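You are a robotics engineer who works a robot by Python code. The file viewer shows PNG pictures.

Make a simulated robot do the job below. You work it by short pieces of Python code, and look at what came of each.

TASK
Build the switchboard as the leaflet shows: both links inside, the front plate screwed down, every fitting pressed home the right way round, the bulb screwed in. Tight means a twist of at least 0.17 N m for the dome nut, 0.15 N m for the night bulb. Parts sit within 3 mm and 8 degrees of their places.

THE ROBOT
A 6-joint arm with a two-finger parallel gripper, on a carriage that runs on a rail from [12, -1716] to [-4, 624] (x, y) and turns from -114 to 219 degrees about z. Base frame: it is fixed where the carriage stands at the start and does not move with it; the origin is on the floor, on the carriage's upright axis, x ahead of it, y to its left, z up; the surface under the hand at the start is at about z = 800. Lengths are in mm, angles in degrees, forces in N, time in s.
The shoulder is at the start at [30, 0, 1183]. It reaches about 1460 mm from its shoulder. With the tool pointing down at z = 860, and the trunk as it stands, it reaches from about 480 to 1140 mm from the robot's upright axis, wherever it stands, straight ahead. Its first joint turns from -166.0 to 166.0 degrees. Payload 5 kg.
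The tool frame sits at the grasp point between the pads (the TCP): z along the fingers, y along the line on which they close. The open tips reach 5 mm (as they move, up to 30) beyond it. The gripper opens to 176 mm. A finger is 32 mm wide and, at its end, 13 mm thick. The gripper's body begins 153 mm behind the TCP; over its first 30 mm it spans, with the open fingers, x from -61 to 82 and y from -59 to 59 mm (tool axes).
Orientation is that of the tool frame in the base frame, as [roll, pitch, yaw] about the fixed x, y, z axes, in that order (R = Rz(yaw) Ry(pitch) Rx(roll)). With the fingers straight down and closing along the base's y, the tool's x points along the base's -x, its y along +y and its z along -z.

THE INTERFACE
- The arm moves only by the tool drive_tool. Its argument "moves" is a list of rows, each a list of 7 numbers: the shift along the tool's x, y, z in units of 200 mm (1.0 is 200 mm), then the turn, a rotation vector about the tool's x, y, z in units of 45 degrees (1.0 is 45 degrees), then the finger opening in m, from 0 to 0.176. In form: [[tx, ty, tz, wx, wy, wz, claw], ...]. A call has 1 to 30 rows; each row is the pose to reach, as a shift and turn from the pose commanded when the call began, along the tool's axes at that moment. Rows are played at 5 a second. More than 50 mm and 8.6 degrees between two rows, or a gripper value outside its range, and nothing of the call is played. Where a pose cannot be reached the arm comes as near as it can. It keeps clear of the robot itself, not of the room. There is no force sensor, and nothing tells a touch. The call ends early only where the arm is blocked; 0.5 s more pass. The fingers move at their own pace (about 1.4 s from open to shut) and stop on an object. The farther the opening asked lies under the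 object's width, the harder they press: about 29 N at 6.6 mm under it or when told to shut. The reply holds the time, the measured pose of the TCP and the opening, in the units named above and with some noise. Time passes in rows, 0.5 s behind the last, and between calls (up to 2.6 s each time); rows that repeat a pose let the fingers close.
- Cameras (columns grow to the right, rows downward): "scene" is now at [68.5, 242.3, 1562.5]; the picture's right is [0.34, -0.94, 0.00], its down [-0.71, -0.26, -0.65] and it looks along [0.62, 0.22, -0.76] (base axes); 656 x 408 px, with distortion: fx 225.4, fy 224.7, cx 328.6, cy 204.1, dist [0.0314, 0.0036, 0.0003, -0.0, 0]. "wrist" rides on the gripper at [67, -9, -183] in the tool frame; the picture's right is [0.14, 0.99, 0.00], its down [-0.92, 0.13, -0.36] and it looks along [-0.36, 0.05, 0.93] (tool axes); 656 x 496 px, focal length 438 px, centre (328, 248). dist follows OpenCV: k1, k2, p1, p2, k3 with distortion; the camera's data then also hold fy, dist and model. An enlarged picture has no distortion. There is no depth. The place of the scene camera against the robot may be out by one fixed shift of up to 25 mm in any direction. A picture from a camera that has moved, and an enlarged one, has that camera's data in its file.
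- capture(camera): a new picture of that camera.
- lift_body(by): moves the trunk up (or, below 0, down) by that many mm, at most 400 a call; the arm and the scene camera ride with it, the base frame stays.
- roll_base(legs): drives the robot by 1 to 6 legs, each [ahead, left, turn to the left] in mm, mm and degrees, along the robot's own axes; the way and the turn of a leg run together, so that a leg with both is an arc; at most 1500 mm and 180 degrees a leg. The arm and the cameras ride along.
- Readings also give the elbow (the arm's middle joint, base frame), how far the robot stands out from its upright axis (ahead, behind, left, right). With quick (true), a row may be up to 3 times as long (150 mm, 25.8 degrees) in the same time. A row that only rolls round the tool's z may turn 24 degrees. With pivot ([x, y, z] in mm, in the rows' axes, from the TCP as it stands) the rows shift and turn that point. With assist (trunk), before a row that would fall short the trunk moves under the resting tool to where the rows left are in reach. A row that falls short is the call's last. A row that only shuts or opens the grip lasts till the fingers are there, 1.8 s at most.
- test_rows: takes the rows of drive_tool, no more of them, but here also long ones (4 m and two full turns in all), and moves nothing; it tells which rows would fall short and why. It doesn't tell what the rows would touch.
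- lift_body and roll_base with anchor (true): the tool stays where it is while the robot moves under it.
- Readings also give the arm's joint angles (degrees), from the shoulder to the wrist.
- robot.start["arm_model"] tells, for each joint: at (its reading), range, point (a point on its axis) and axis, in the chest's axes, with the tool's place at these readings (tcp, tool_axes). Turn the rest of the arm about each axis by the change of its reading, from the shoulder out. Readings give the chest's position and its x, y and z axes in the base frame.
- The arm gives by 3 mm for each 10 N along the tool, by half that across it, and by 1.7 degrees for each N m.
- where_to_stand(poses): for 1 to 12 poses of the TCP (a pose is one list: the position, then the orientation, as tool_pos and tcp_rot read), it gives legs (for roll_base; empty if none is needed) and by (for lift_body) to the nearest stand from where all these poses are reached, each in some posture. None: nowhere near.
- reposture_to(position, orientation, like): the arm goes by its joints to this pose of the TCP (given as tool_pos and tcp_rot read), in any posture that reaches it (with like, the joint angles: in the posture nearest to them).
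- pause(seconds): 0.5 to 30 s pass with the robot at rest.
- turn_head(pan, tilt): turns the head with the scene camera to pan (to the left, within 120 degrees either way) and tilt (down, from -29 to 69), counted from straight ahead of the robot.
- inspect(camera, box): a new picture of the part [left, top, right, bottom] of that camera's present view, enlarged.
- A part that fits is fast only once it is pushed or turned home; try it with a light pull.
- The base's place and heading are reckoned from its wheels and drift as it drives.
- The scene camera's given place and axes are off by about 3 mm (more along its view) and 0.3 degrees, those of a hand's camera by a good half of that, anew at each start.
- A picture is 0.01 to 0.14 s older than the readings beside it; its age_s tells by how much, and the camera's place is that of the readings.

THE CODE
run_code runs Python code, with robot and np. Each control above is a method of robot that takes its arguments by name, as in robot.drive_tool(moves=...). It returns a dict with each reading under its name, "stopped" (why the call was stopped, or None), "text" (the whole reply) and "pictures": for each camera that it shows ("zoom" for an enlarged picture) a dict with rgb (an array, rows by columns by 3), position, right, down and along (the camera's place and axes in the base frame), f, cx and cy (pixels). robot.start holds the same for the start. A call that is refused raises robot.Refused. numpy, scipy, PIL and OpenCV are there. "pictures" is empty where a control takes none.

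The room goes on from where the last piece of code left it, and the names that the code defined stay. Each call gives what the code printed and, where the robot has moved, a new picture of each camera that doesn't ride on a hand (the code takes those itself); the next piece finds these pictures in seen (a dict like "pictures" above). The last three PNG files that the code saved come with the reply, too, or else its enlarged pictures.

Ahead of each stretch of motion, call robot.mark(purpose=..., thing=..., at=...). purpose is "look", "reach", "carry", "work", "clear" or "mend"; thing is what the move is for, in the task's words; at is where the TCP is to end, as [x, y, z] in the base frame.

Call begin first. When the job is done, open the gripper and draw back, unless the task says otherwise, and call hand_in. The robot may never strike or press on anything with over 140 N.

Request:
begin()

```text
The code runs in /workdir/runs/start0.
clock: 0.0
tool_pos: [624.1, 427.6, 1055.1]
tcp_rot: [179.9, 0.0, 180.0]
finger_gap: 176.1
joint angles: [-35.7, 32.3, 0.0, 105.9, 0.0, 41.8, 35.7]
elbow: [343.0, 224.3, 1708.7]
trunk travel left (down, up): [-150.0, 200.0]
robot x, y, heading: [-4.9, -2.1, -0.2]
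stands out: [697.0, 247.0, 855.0, 1947.0]
chest position: [-1.1, 0.9, 1182.3]
chest axes: [[1.0, 0.0, 0.0], [0.0, 1.0, 0.0], [0.0, 0.0, 1.0]]
head pan, tilt: [20.1, 49.1]
at 0 s; pictures: scene
```

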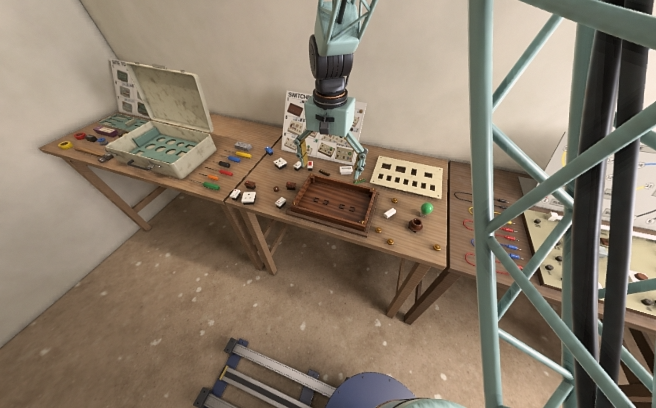

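```python
print(robot.start.keys())
print(robot.start['arm_model'])
print(robot.start['text'])
from PIL import Image
def save(p,name,scale=1):
    im=Image.fromarray(np.asarray(p['rgb']).astype(np.uint8))
    if scale!=1: im=im.resize((im.width*scale,im.height*scale),Image.LANCZOS)
    im.save(name)
r=robot.inspect(camera='scene',box=[220,80,460,270])
print(r['text'])
z=r['pictures']['zoom']; print({k:(v if k!='rgb' else v.shape) for k,v in z.items()})
save(z,'z1.png')
r=robot.capture(camera='wrist')
w=r['pictures']['wrist']; print({k:(v if k!='rgb' else v.shape) for k,v in w.items()})
save(w,'w1.png')
```

```text
dict_keys(['stopped', 'text', 'clock', 'tool_pos', 'tcp_rot', 'finger_gap', 'joint angles', 'elbow', 'trunk travel left (down, up)', 'robot x, y, heading', 'stands out', 'chest position', 'chest axes', 'head pan, tilt', 'pictures', 'arm_model'])
{'at': [-35.74, 32.29, 0.0, 105.93, 0.0, 41.79, 35.74], 'range': [[-164.0, 164.0], [-84.0, 118.0], [0.0, 0.0], [2.0, 147.0], [-164.0, 164.0], [-115.0, 115.0], [-172.0, 172.0]], 'point': [[30.0, 0.0, -178.0], [30.0, 0.0, 0.0], [114.5, 60.8, 164.8], [342.5, 224.9, 525.1], [451.2, 303.1, 442.9], [624.2, 427.6, 204.4], [624.2, 427.6, 134.4]], 'axis': [[0.0, 0.0, -1.0], [-0.5841, 0.8117, 0.0], [0.0, 0.0, 0.0], [-0.5841, 0.8117, 0.0], [0.5409, 0.3892, -0.7456], [-0.5841, 0.8117, 0.0], [-0.0001, -0.0001, -1.0]], 'slides': [False, False, False, False, False, False, False], 'tcp': [624.2, 427.6, -128.6], 'tool_axes': [[-1.0, -0.0001, 0.0001], [-0.0001, 1.0, -0.0001], [-0.0001, -0.0001, -1.0]]}
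clock: 0.0
tool_pos: [624.1, 427.6, 1055.1]
tcp_rot: [179.9, 0.0, 180.0]
finger_gap: 176.1
joint angles: [-35.7, 32.3, 0.0, 105.9, 0.0, 41.8, 35.7]
elbow: [343.0, 224.3, 1708.7]
trunk travel left (down, up): [-150.0, 200.0]
robot x, y, heading: [-4.9, -2.1, -0.2]
stands out: [697.0, 247.0, 855.0, 1947.0]
chest position: [-1.1, 0.9, 1182.3]
chest axes: [[1.0, 0.0, 0.0], [0.0, 1.0, 0.0], [0.0, 0.0, 1.0]]
head pan, tilt: [20.1, 49.1]
2.18 times; it has an f, cx and cy of its own
{'position': array([  68.5,  242.3, 1562.5]), 'right': array([ 0.3429, -0.9394,  0.    ]), 'down': array([-0.7099, -0.2592, -0.6548]), 'along': array([ 0.6151,  0.2246, -0.7558]), 'f': 490.3, 'cx': 303.9, 'cy': 268.2, 'age_s': 0.024, 'rgb': (412, 656, 3)}
{'position': array([ 557.5,  418.3, 1234.6]), 'right': array([-1.380e-01,  9.904e-01, -5.000e-04]), 'down': array([0.923 , 0.1288, 0.3625]), 'along': array([ 0.3592,  0.0496, -0.9319]), 'f': 438.0, 'cx': 328.0, 'cy': 248.0, 'age_s': 0.043, 'rgb': (496, 656, 3)}
at 0 s; pictures: z1.png, w1.png
```

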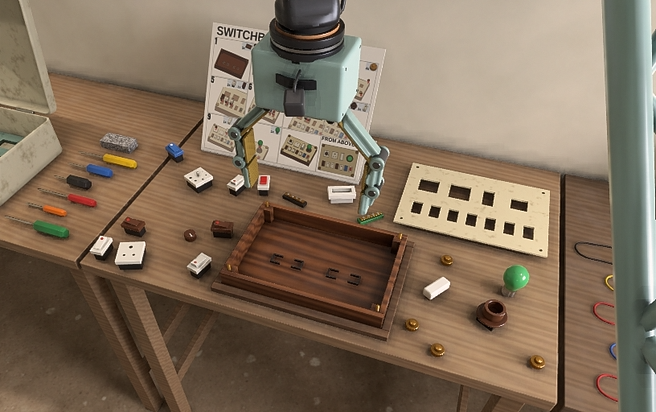

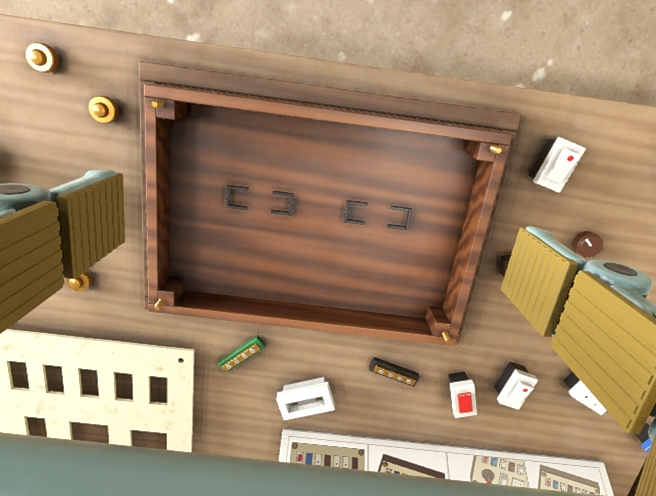

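```python
r=robot.inspect(camera='scene',box=[275,85,375,170]); save(r['pictures']['zoom'],'z1.png',2); print(r['text'])
r=robot.inspect(camera='scene',box=[222,138,332,218]); save(r['pictures']['zoom'],'z2.png',2); print(r['text'])
r=robot.inspect(camera='scene',box=[340,150,455,260]); save(r['pictures']['zoom'],'z3.png',2); print(r['text'])
```

```text
4.88 times; it has an f, cx and cy of its own
5.14 times; it has an f, cx and cy of its own
3.74 times; it has an f, cx and cy of its own
at 0 s; pictures: z1.png, z2.png, z3.png
```

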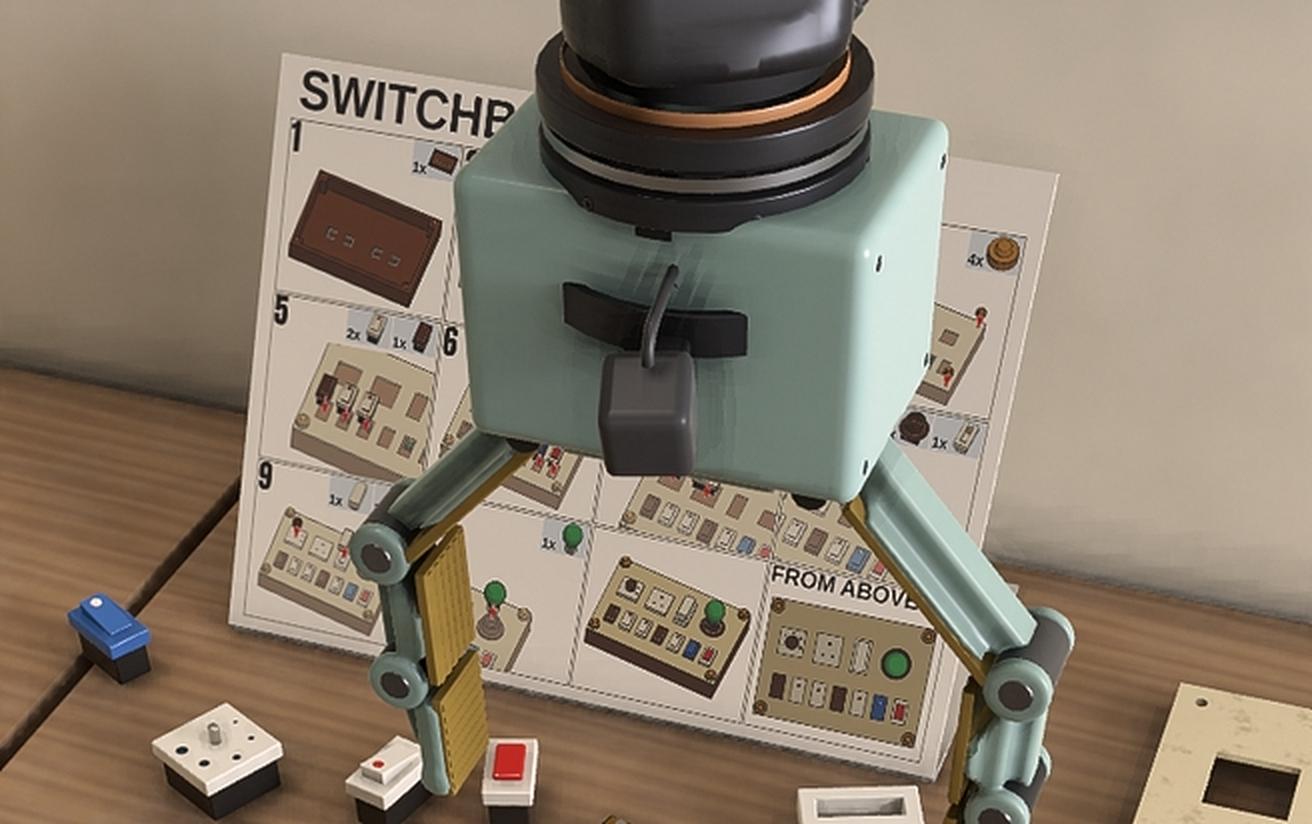

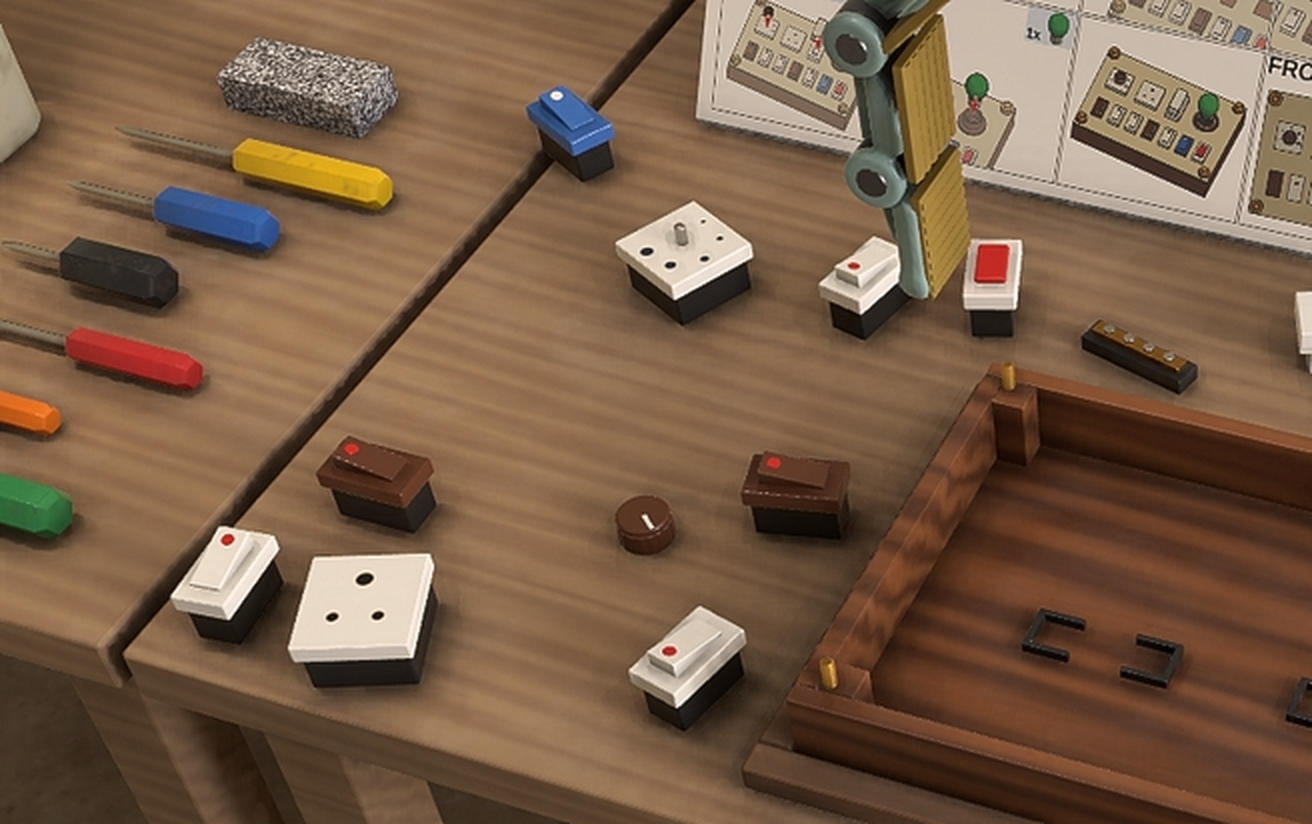

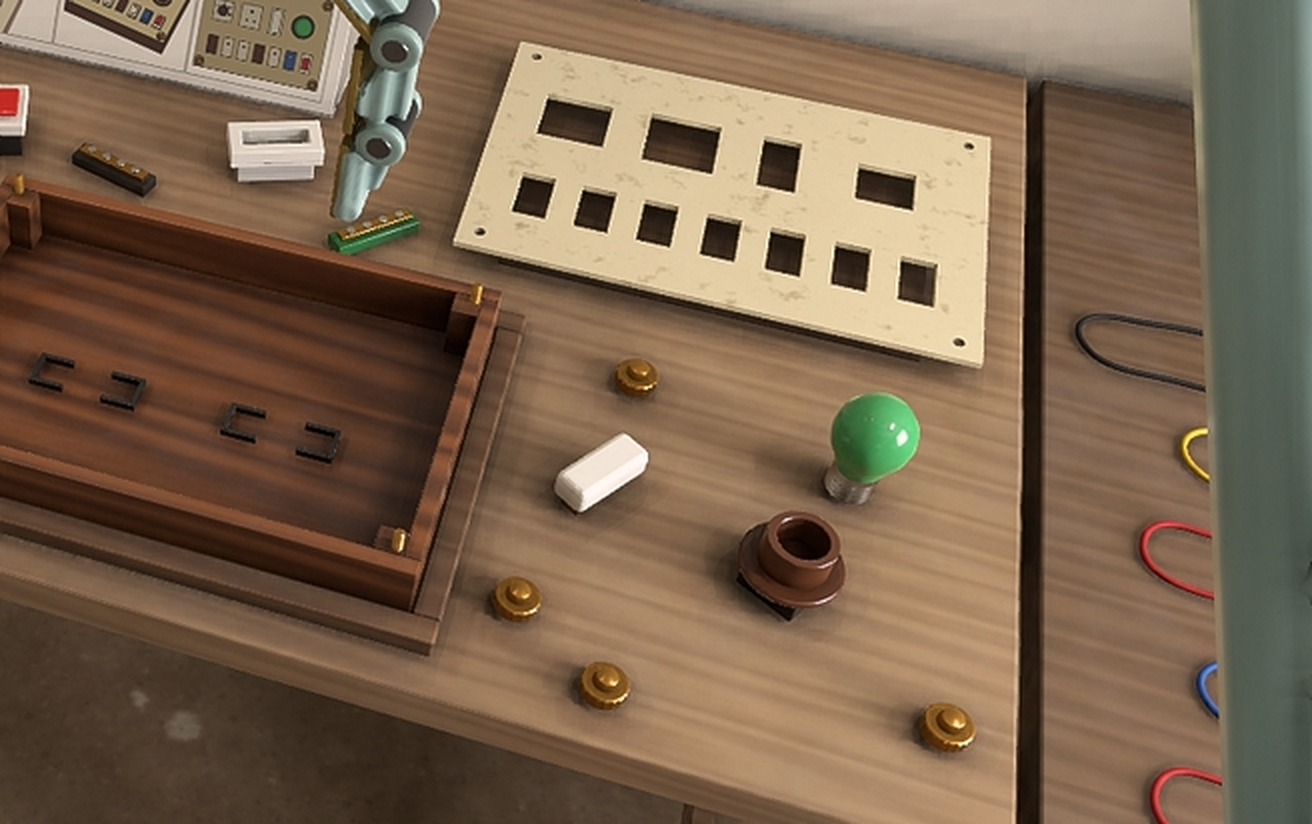

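```python
import cv2, json
from scipy.spatial.transform import Rotation as Rot
np.set_printoptions(precision=2,suppress=True,linewidth=160)
PICS={}
def zoom(cam,box,name=None,scale=2):
    r=robot.inspect(camera=cam,box=[int(b) for b in box]); z=r['pictures']['zoom']
    if name:
        save(z,name+'.png',scale); PICS[name]=z
    return z
def cap(cam,name=None,scale=2):
    r=robot.capture(camera=cam); z=r['pictures'][cam]
    if name:
        save(z,name+'.png',scale); PICS[name]=z
    return z
z=zoom('scene',[316,136,352,166],'a',2); print(z['f'],z['rgb'].shape)
z=zoom('scene',[280,90,320,136],'b',2); print(z['f'],z['rgb'].shape)
z=zoom('wrist',[270,415,490,496],'c',2); print(z['f'],z['rgb'].shape)
```

```text
3091.2 (412, 656, 3)
2039.5 (412, 656, 3)
1306.1 (496, 656, 3)
at 0 s; pictures: a.png, b.png, c.png
```

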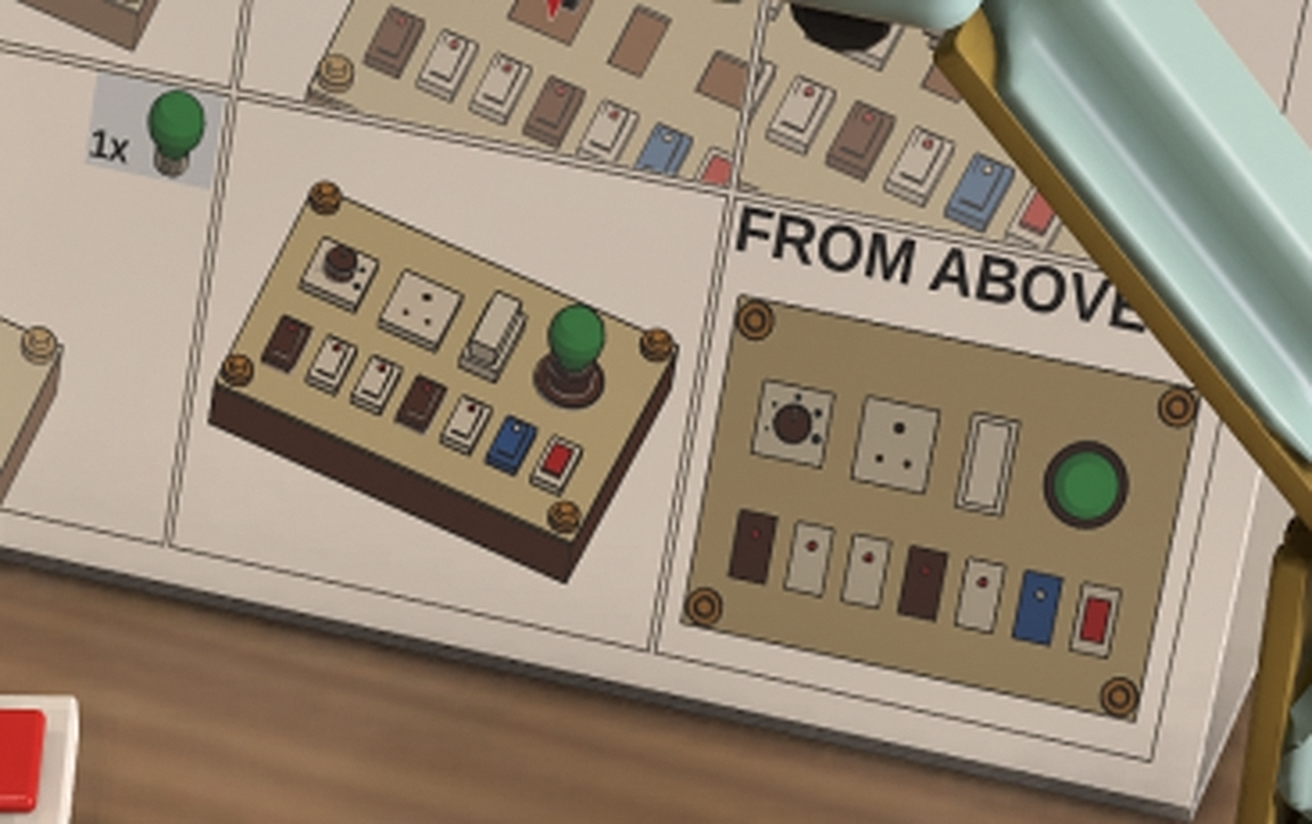

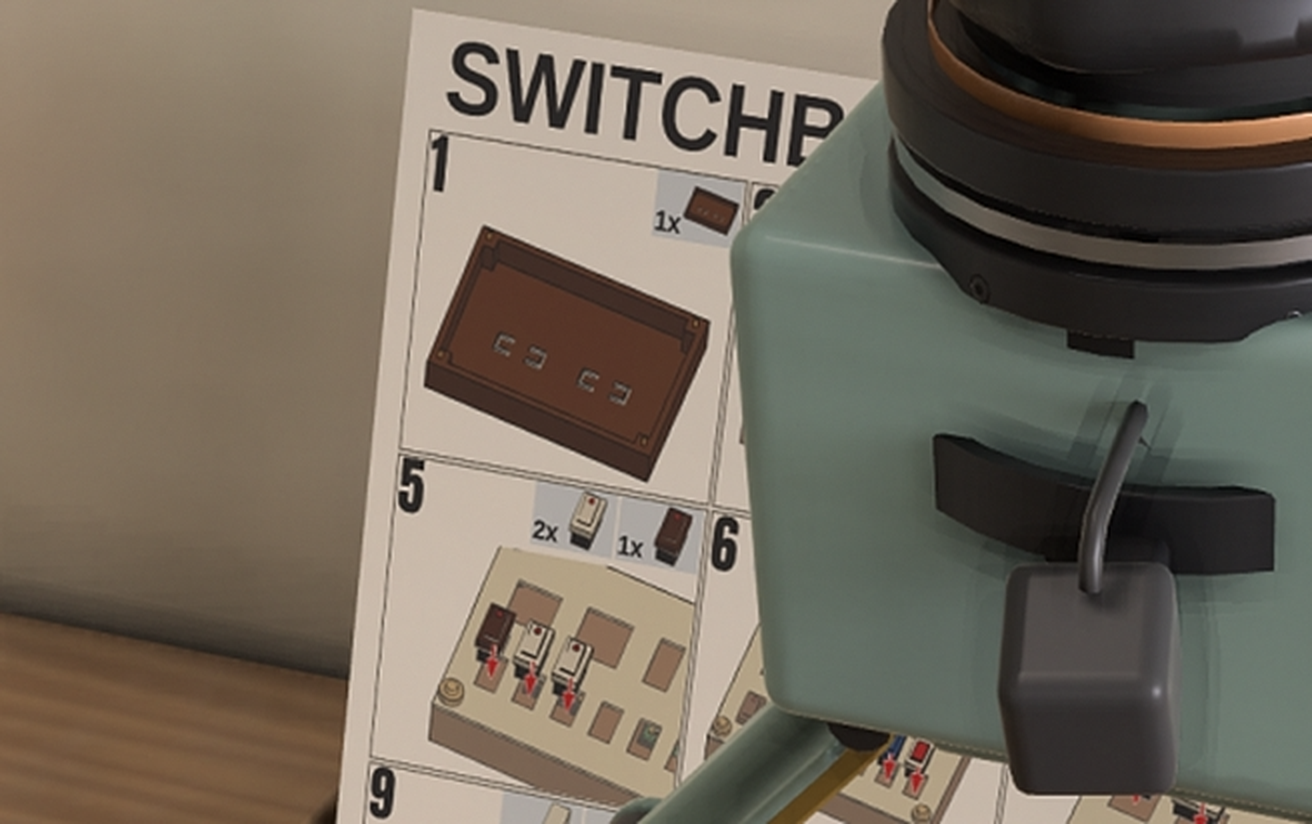

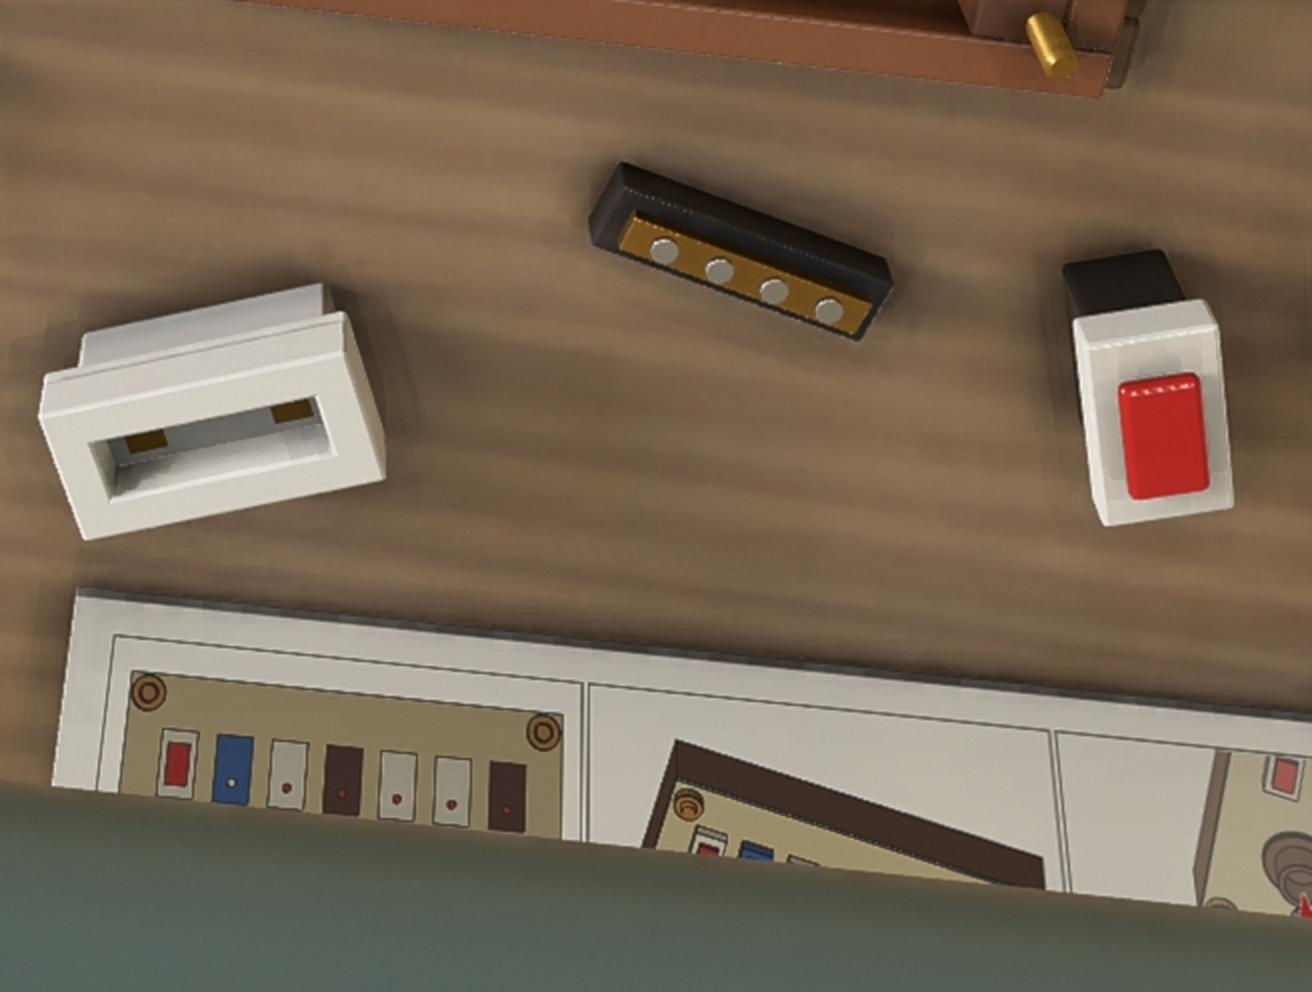

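```python
def ray(p,u,v):
    if 'dist' in p and p.get('dist') is not None:
        K=np.array([[p['f'],0,p['cx']],[0,p.get('fy',p['f']),p['cy']],[0,0,1]])
        x,y=cv2.undistortPoints(np.array([[[u,v]]],float),K,np.array(p['dist'],float))[0,0]
    else:
        x,y=(u-p['cx'])/p['f'],(v-p['cy'])/p['f']
    d=np.array(p['along'])+x*np.array(p['right'])+y*np.array(p['down'])
    return np.array(p['position'],float),d/np.linalg.norm(d)
def onz(p,u,v,z):
    o,d=ray(p,u,v); return o+d*(z-o[2])/d[2]
def proj(p,X):
    X=np.atleast_2d(np.array(X,float))-p['position']
    c=np.stack([X@p['right'],X@p['down'],X@p['along']],1)
    if 'dist' in p and p.get('dist') is not None:
        K=np.array([[p['f'],0,p['cx']],[0,p.get('fy',p['f']),p['cy']],[0,0,1]])
        return cv2.projectPoints(c,np.zeros(3),np.zeros(3),K,np.array(p['dist'],float))[0][:,0]
    return np.stack([p['cx']+p['f']*c[:,0]/c[:,2],p['cy']+p['f']*c[:,1]/c[:,2]],1)
def tri(rays):
    A=np.zeros((3,3));b=np.zeros(3)
    for o,d in rays:
        M=np.eye(3)-np.outer(d,d);A+=M;b+=M@o
    X=np.linalg.solve(A,b)
    return X,[float(np.linalg.norm((np.eye(3)-np.outer(d,d))@(X-o))) for o,d in rays]
s0=zoom('scene',[220,80,460,270]); w0=cap('wrist'); PICS['s0']=s0; PICS['w0']=w0
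print({k:v for k,v in robot.start['pictures']['scene'].items() if k!='rgb'})
pts={'blue':(175,153),'reg':(198,181),'w1':(236,186),'ind':(263,185),'blk':(294,199),'fusebase':(342,194),'grn':(371,218),'br1':(134,226),'br2':(222,229),'knob':(190,236),'w2':(102,246),'sock':(130,254),'w3':(200,264),'n1':(447,260),'n2':(412,325),'n3':(437,350),'n4':(537,362),'fuse':(437,288),'holder':(492,315),'bulb':(510,292),'plFL':(413,164),'plFR':(549,190),'plNR':(548,257),'plNL':(394,222),'leafL':(201,150),'leafR':(357,187)}
for k,(u,v) in pts.items(): print(k,onz(s0,u,v,812))
for a,b in [((267,205),(447,338)),((403,236),(160,304)),((378,307),(156,104)),((231,267),(497,150)),((294,199),(394,374)),((371,217),(241,355))]:
    print(tri([ray(s0,*a),ray(w0,*b)]))
```

```text
{'position': array([  68.5,  242.3, 1562.5]), 'right': array([ 0.34, -0.94,  0.  ]), 'down': array([-0.71, -0.26, -0.65]), 'along': array([ 0.62,  0.22, -0.76]), 'f': 225.4, 'cx': 328.6, 'cy': 204.1, 'fy': 224.7, 'dist': array([ 0.03,  0.  ,  0.  , -0.  ,  0.  ]), 'model': 'radial', 'age_s': 0.024}
blue [930.96 906.17 812.  ]
reg [851.81 798.24 812.  ]
w1 [866.18 704.84 812.  ]
ind [891.5  646.19 812.  ]
blk [869.9  559.24 812.  ]
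fusebase [924.68 460.38 812.  ]
grn [869.07 375.87 812.  ]
br1 [666.57 856.52 812.  ]
br2 [724.19 671.45 812.  ]
knob [681.35 726.48 812.  ]
w2 [591.51 886.37 812.  ]
sock [592.07 818.08 812.  ]
w3 [617.24 668.37 812.  ]
n1 [801.07 196.72 812.  ]
n2 [617.59 230.98 812.  ]
n3 [580.16 178.39 812.  ]
n4 [615.62  10.95 812.  ]
fuse [720.44 203.08 812.  ]
holder [691.14  95.07 812.  ]
bulb [759.15  68.05 812.  ]
plFL [1093.61  328.29  812.  ]
plFR [1105.18    7.64  812.  ]
plNR [880.99   2.04 812.  ]
plNL [874.04 324.9  812.  ]
leafL [965.01 850.09 812.  ]
leafR [960.96 434.5  812.  ]
(array([780.94, 577.85, 859.35]), [8.112459740685935, 8.11245974068578])
(array([771.07, 291.92, 877.66]), [0.1784192754468086, 0.17841927544673525])
(array([592.55, 291.69, 874.37]), [4.683846959231418, 4.683846959231299])
(array([593.53, 574.01, 861.39]), [6.83382248793755, 6.833822487937296])
(array([839.23, 537.72, 843.89]), [8.736182004700076, 8.736182004700044])
(array([832.2 , 367.9 , 852.39]), [2.878874793525883, 2.878874793525787])
at 0 s; pictures: 010_zoom.png
```

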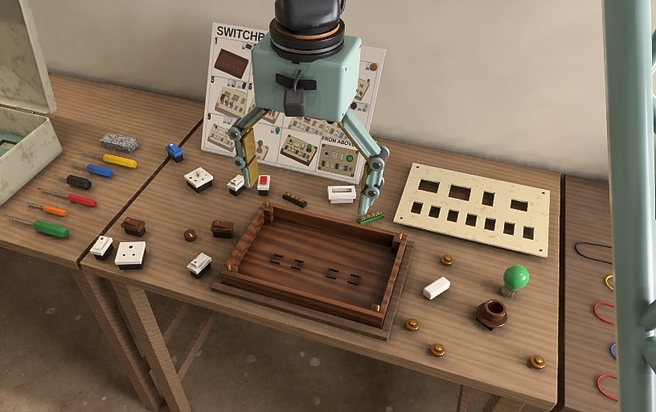

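```python
import time,pickle
for i in range(4):
    r=robot.capture(camera='wrist'); w=r['pictures']['wrist']
    print(w['position'],w['along'].round(5)*1000,[k for k in r.keys()])
print(r['text'])
t=time.time()
PICS['S0a']=zoom('scene',[222,138,332,218])
PICS['S0b']=zoom('scene',[280,160,390,240])
PICS['S0c']=zoom('scene',[345,145,455,215])
PICS['S0d']=zoom('scene',[345,190,455,260])
print(time.time()-t)
for i,b in enumerate([[0,20,220,186],[100,220,320,386],[330,260,550,426],[430,90,650,256],[210,130,430,296],[0,310,220,476],[200,310,420,476],[430,310,650,476]]):
    PICS['W0_%d'%i]=zoom('wrist',b)
save(PICS['W0_4'],'a.png',2);save(PICS['S0c'],'b.png',2);save(PICS['W0_0'],'c.png',2)
print(time.time()-t)
```

```text
[ 557.5  418.3 1234.6] [ 359.2   49.6 -931.9] ['stopped', 'text', 'taken', 'pictures']
[ 557.5  418.3 1234.6] [ 359.2   49.6 -931.9] ['stopped', 'text', 'taken', 'pictures']
[ 557.5  418.3 1234.6] [ 359.2   49.6 -931.9] ['stopped', 'text', 'taken', 'pictures']
[ 557.5  418.3 1234.6] [ 359.2   49.6 -931.9] ['stopped', 'text', 'taken', 'pictures']
taken
3.3489363193511963
11.985453128814697
at 0 s; pictures: a.png, b.png, c.png
```

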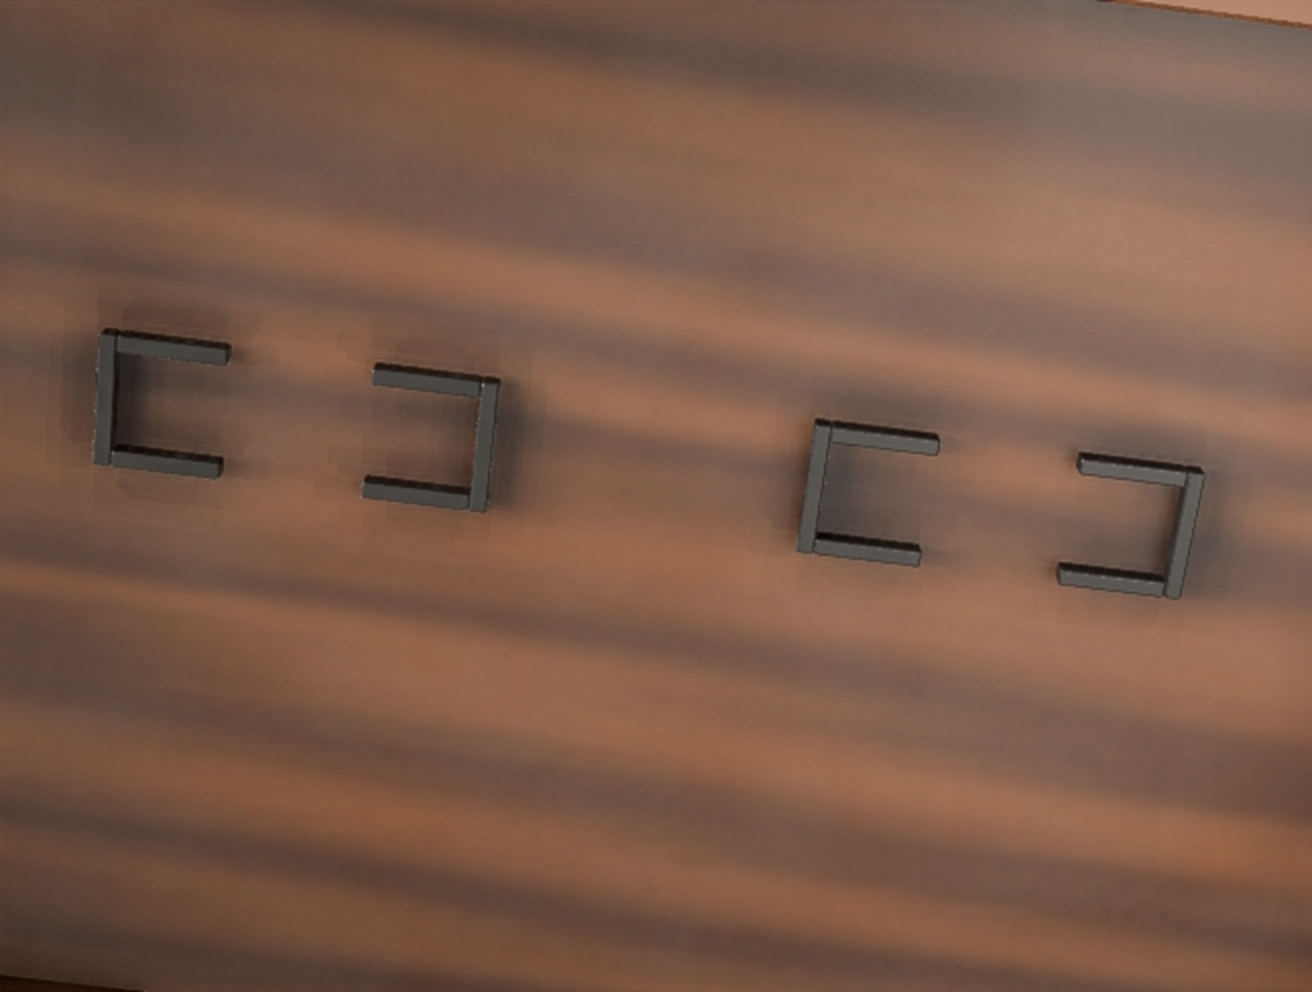

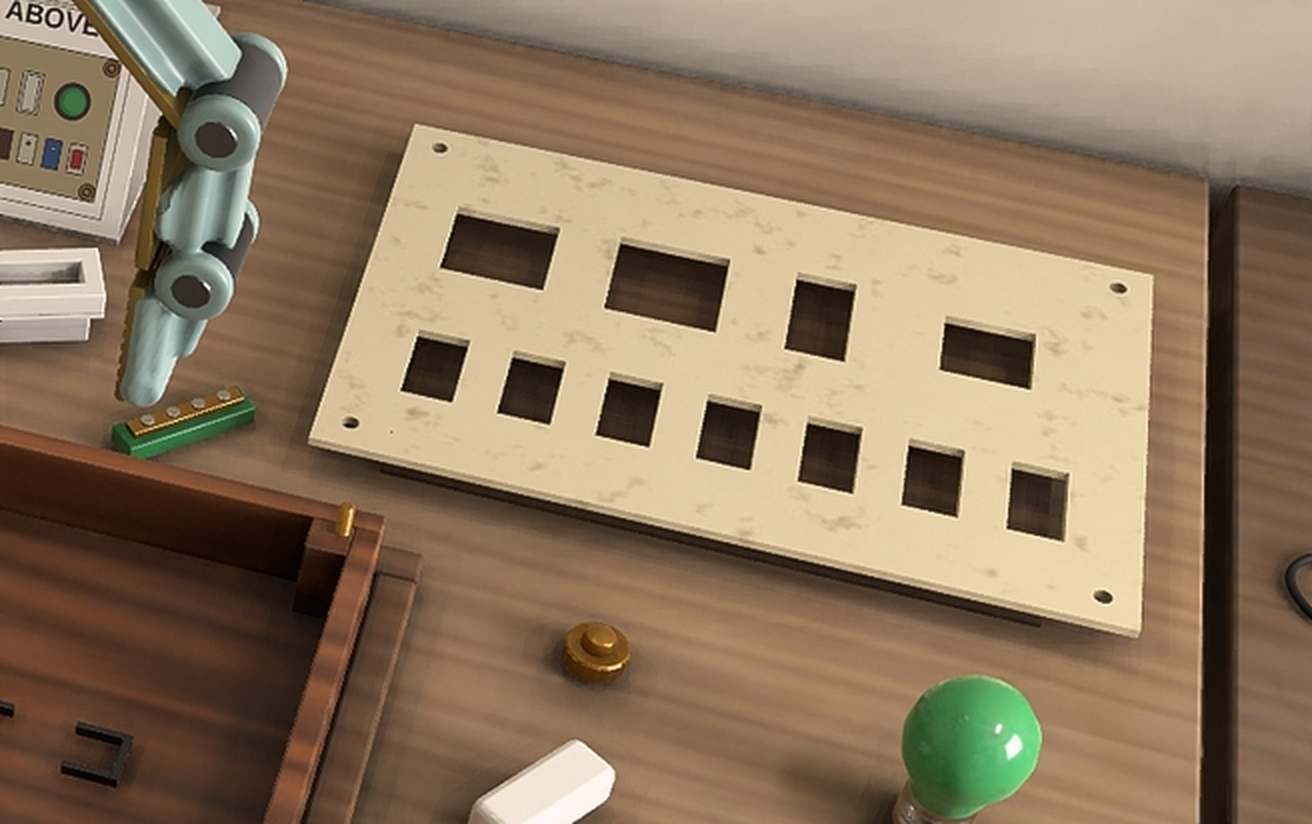

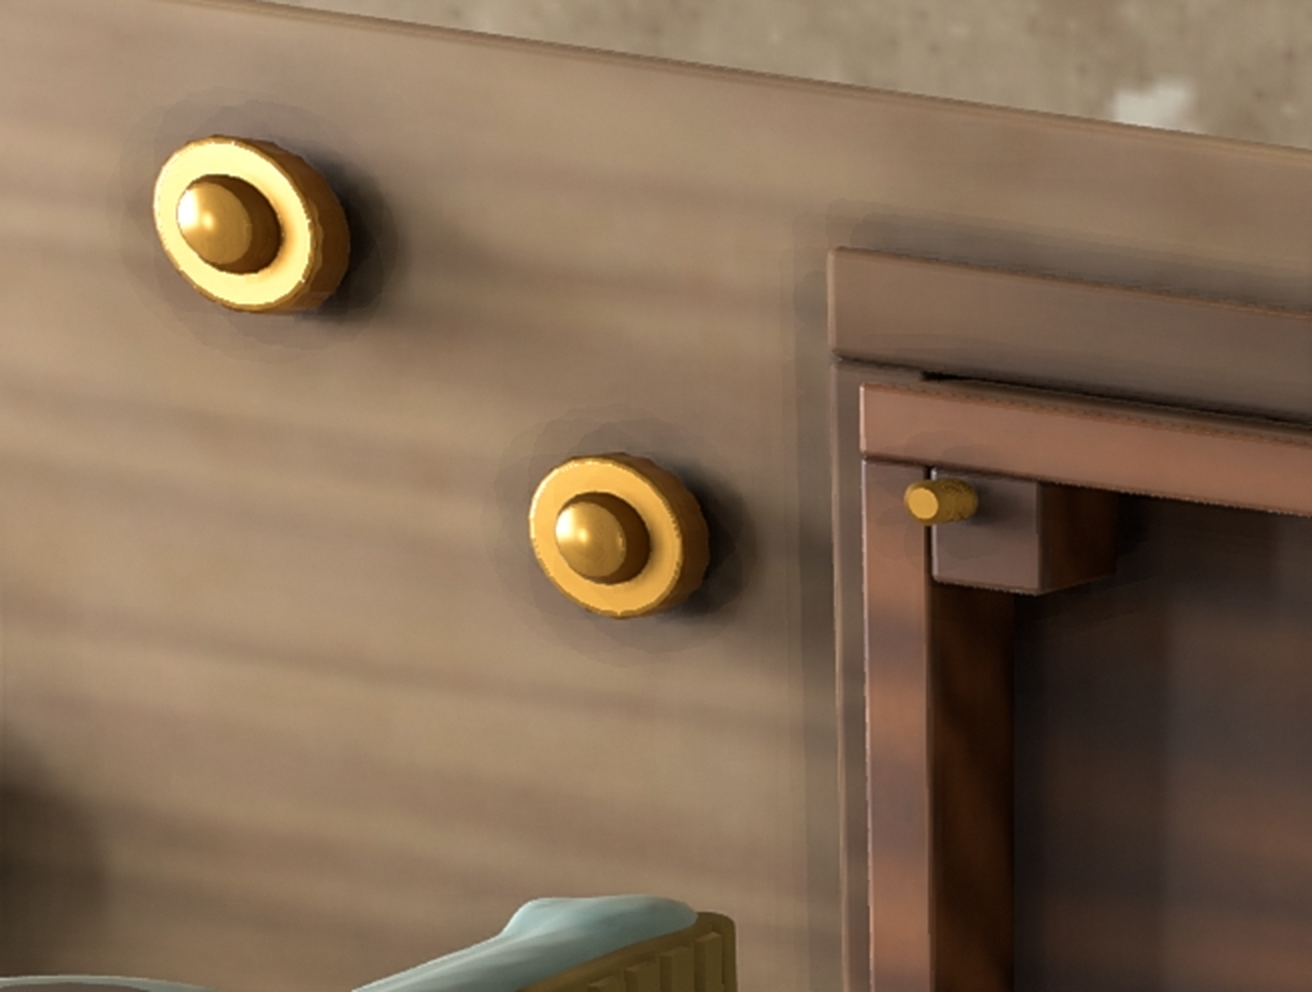

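```python
print(robot.where_to_stand(poses=[[920,900,830,180,0,180],[590,880,830,180,0,180],[980,165,840,180,0,180],[600,10,830,180,0,180],[590,290,880,180,0,180]])['text'])
robot.mark(purpose='reach',thing='links',at=[624,428,1055])
r=robot.roll_base(legs=[[0,400,0]],anchor=True)
print(r['text'])
```

```text
legs: [[-2.6, 369.6, 0.0]]
by: 0.0
clock: 8.4
tool_pos: [623.9, 423.5, 1053.5]
tcp_rot: [179.9, 0.0, -179.9]
finger_gap: 176.1
joint angles: [-2.6, 23.9, 0.0, 123.2, 0.0, 32.8, 2.6]
elbow: [332.7, 410.5, 1759.6]
trunk travel left (down, up): [-150.0, 200.0]
robot x, y, heading: [-2.4, 391.6, 0.0]
stands out: [688.0, 247.0, 459.0, 2342.0]
chest position: [-2.5, 394.7, 1183.8]
chest axes: [[1.0, 0.0014, 0.0], [-0.0014, 1.0, 0.0001], [0.0, -0.0001, 1.0]]
head pan, tilt: [20.1, 49.1]
at 8 s; pictures: scene
```

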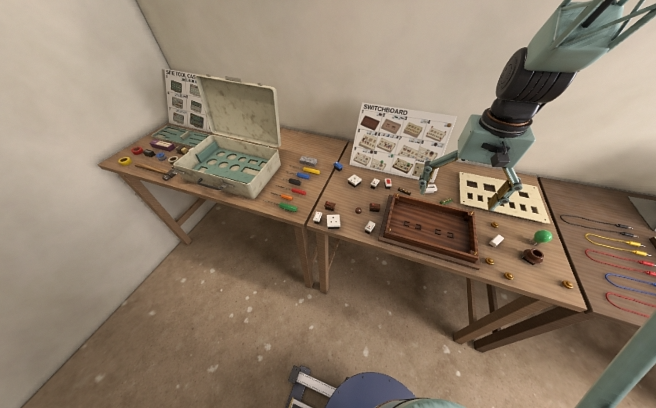

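```python
z=zoom('scene',[345,97,465,185],'a',2); print(z['position'],z['f'])
z=zoom('scene',[380,112,455,148],'b',2); print(z['f'])
z=zoom('scene',[375,130,452,168],'c',2); print(z['f'])
```

```text
[  65.4  637.6 1562.5] 1058.0
2001.9
1946.3
at 8 s; pictures: a.png, b.png, c.png
```

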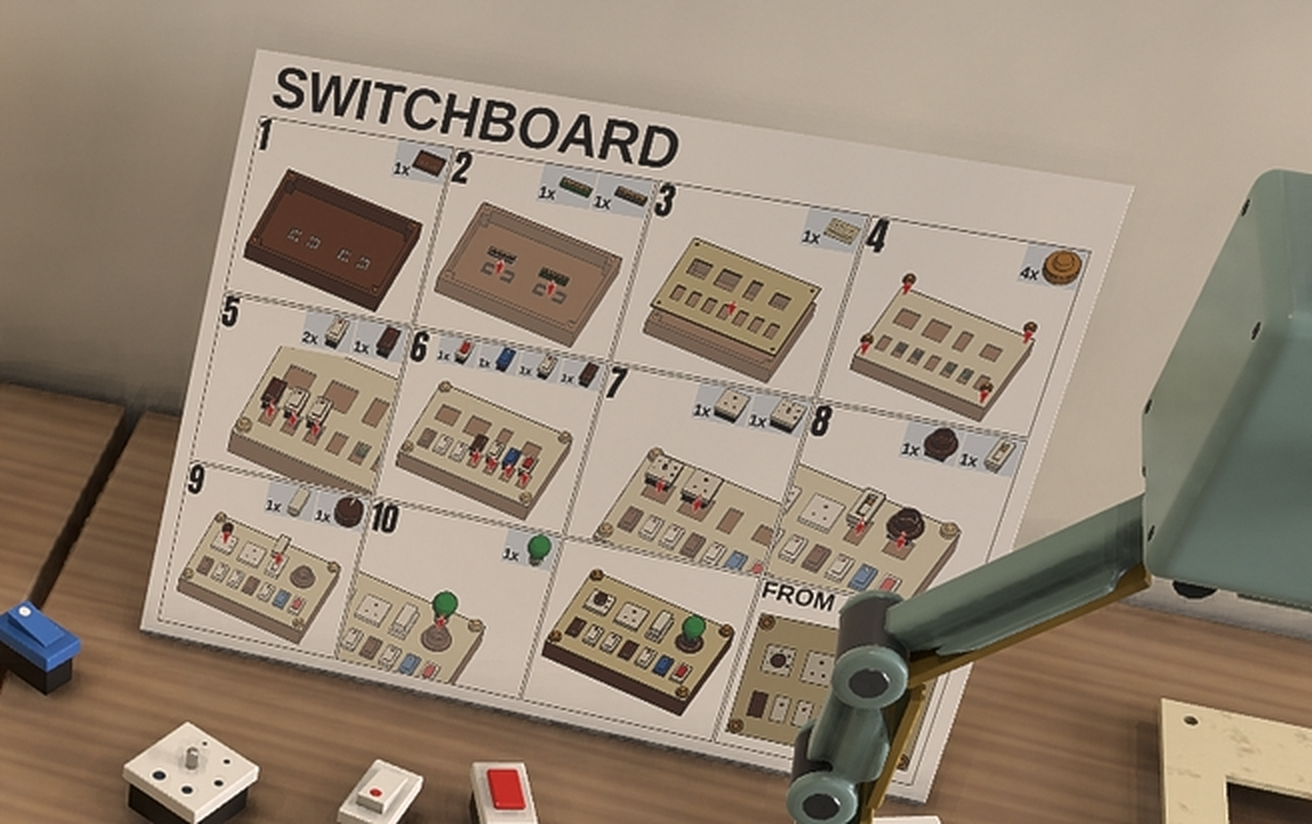

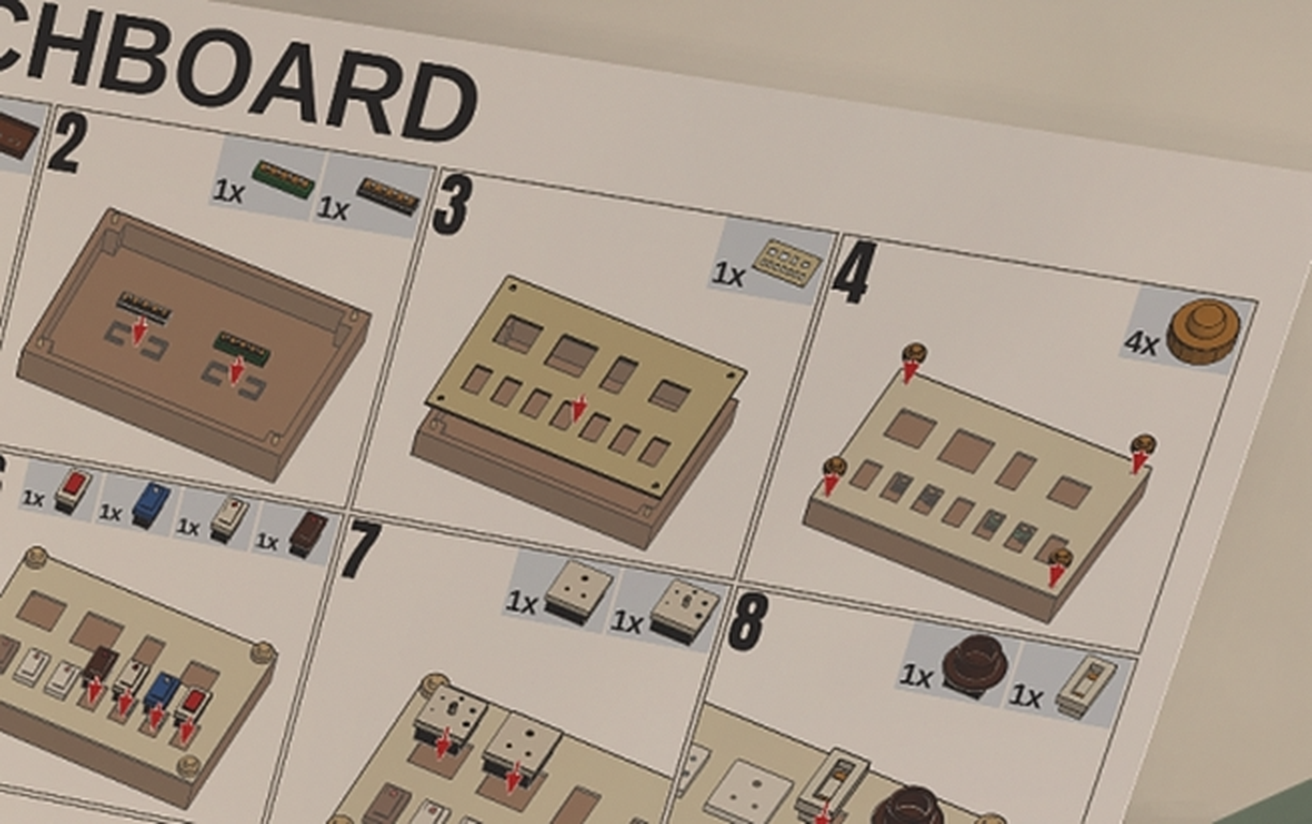

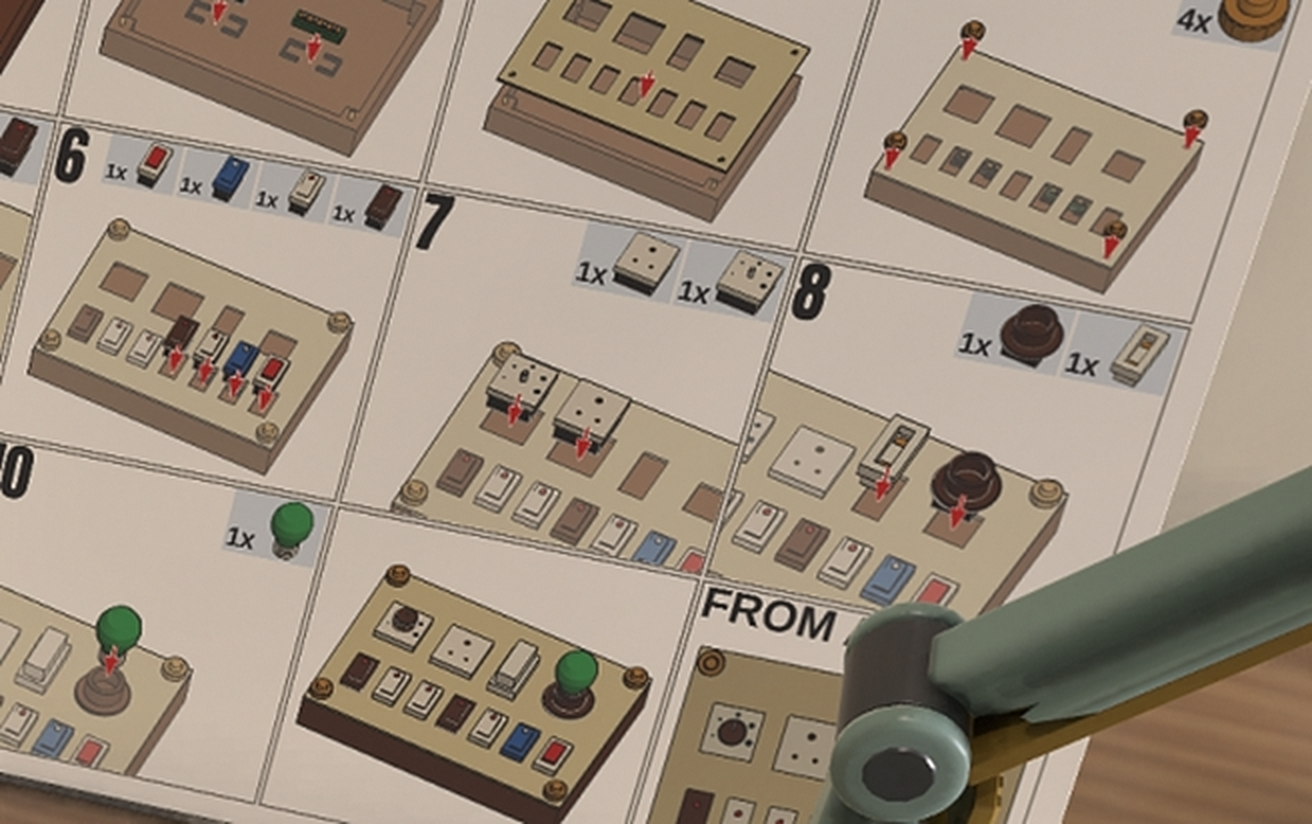

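```python
PICS['S1a']=zoom('scene',[305,160,415,240])
PICS['S1b']=zoom('scene',[372,180,490,270])
PICS['S1c']=zoom('scene',[445,165,560,235])
PICS['S1d']=zoom('scene',[475,215,585,300])
for i,b in enumerate([[0,20,220,186],[100,220,320,386],[330,260,550,426],[430,90,650,256],[210,130,430,296],[0,310,220,476],[200,310,420,476],[430,310,650,476]]):
    PICS['W1_%d'%i]=zoom('wrist',b)
w1=cap('wrist','w1')
print(w1['position'],w1['right']*100,w1['along']*100)
for k in PICS: print(k,PICS[k]['f'],PICS[k]['position'],PICS[k]['along']*100,PICS[k]['right']*100)
save(PICS['S1a'],'a.png',2);save(PICS['S1b'],'b.png',2);save(PICS['S1c'],'c.png',2)
```

```text
[ 556.6  414.  1236.8] [-13.96  99.02  -0.17] [ 35.89   4.9  -93.21]
a 1058.0 [  65.4  637.6 1562.5] [ 61.48  22.55 -75.57] [ 34.42 -93.89  -0.01]
b 2001.9 [  65.4  637.6 1562.5] [ 61.48  22.55 -75.57] [ 34.42 -93.89  -0.01]
c 1946.3 [  65.4  637.6 1562.5] [ 61.48  22.55 -75.57] [ 34.42 -93.89  -0.01]
s0 490.3 [  68.5  242.3 1562.5] [ 61.51  22.46 -75.58] [ 34.29 -93.94   0.  ]
w0 438.0 [ 557.5  418.3 1234.6] [ 35.92   4.96 -93.19] [-13.8   99.04  -0.05]
S0a 1159.2 [  68.5  242.3 1562.5] [ 61.51  22.46 -75.58] [ 34.29 -93.94   0.  ]
S0b 1158.0 [  68.5  242.3 1562.5] [ 61.51  22.46 -75.58] [ 34.29 -93.94   0.  ]
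S0c 1323.3 [  68.5  242.3 1562.5] [ 61.51  22.46 -75.58] [ 34.29 -93.94   0.  ]
S0d 1323.3 [  68.5  242.3 1562.5] [ 61.51  22.46 -75.58] [ 34.29 -93.94   0.  ]
W0_0 1306.1 [ 557.5  418.3 1234.6] [ 35.92   4.96 -93.19] [-13.8   99.04  -0.05]
W0_1 1306.1 [ 557.5  418.3 1234.6] [ 35.92   4.96 -93.19] [-13.8   99.04  -0.05]
W0_2 1306.1 [ 557.5  418.3 1234.6] [ 35.92   4.96 -93.19] [-13.8   99.04  -0.05]
W0_3 1306.1 [ 557.5  418.3 1234.6] [ 35.92   4.96 -93.19] [-13.8   99.04  -0.05]
W0_4 1306.1 [ 557.5  418.3 1234.6] [ 35.92   4.96 -93.19] [-13.8   99.04  -0.05]
W0_5 1306.1 [ 557.5  418.3 1234.6] [ 35.92   4.96 -93.19] [-13.8   99.04  -0.05]
W0_6 1306.1 [ 557.5  418.3 1234.6] [ 35.92   4.96 -93.19] [-13.8   99.04  -0.05]
W0_7 1306.1 [ 557.5  418.3 1234.6] [ 35.92   4.96 -93.19] [-13.8   99.04  -0.05]
S1a 1158.0 [  65.4  637.6 1562.5] [ 61.48  22.55 -75.57] [ 34.42 -93.89  -0.01]
S1b 1031.3 [  65.4  637.6 1562.5] [ 61.48  22.55 -75.57] [ 34.42 -93.89  -0.01]
S1c 1333.7 [  65.4  637.6 1562.5] [ 61.48  22.55 -75.57] [ 34.42 -93.89  -0.01]
S1d 1105.2 [  65.4  637.6 1562.5] [ 61.48  22.55 -75.57] [ 34.42 -93.89  -0.01]
W1_0 1306.1 [ 556.6  414.  1236.8] [ 35.89   4.9  -93.21] [-13.96  99.02  -0.17]
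W1_1 1306.1 [ 556.6  414.  1236.8] [ 35.89   4.9  -93.21] [-13.96  99.02  -0.17]
W1_2 1306.1 [ 556.6  414.  1236.8] [ 35.89   4.9  -93.21] [-13.96  99.02  -0.17]
W1_3 1306.1 [ 556.6  414.  1236.8] [ 35.89   4.9  -93.21] [-13.96  99.02  -0.17]
W1_4 1306.1 [ 556.6  414.  1236.8] [ 35.89   4.9  -93.21] [-13.96  99.02  -0.17]
W1_5 1306.1 [ 556.6  414.  1236.8] [ 35.89   4.9  -93.21] [-13.96  99.02  -0.17]
W1_6 1306.1 [ 556.6  414.  1236.8] [ 35.89   4.9  -93.21] [-13.96  99.02  -0.17]
W1_7 1306.1 [ 556.6  414.  1236.8] [ 35.89   4.9  -93.21] [-13.96  99.02  -0.17]
w1 438.0 [ 556.6  414.  1236.8] [ 35.89   4.9  -93.21] [-13.96  99.02  -0.17]
at 8 s; pictures: a.png, b.png, c.png
```

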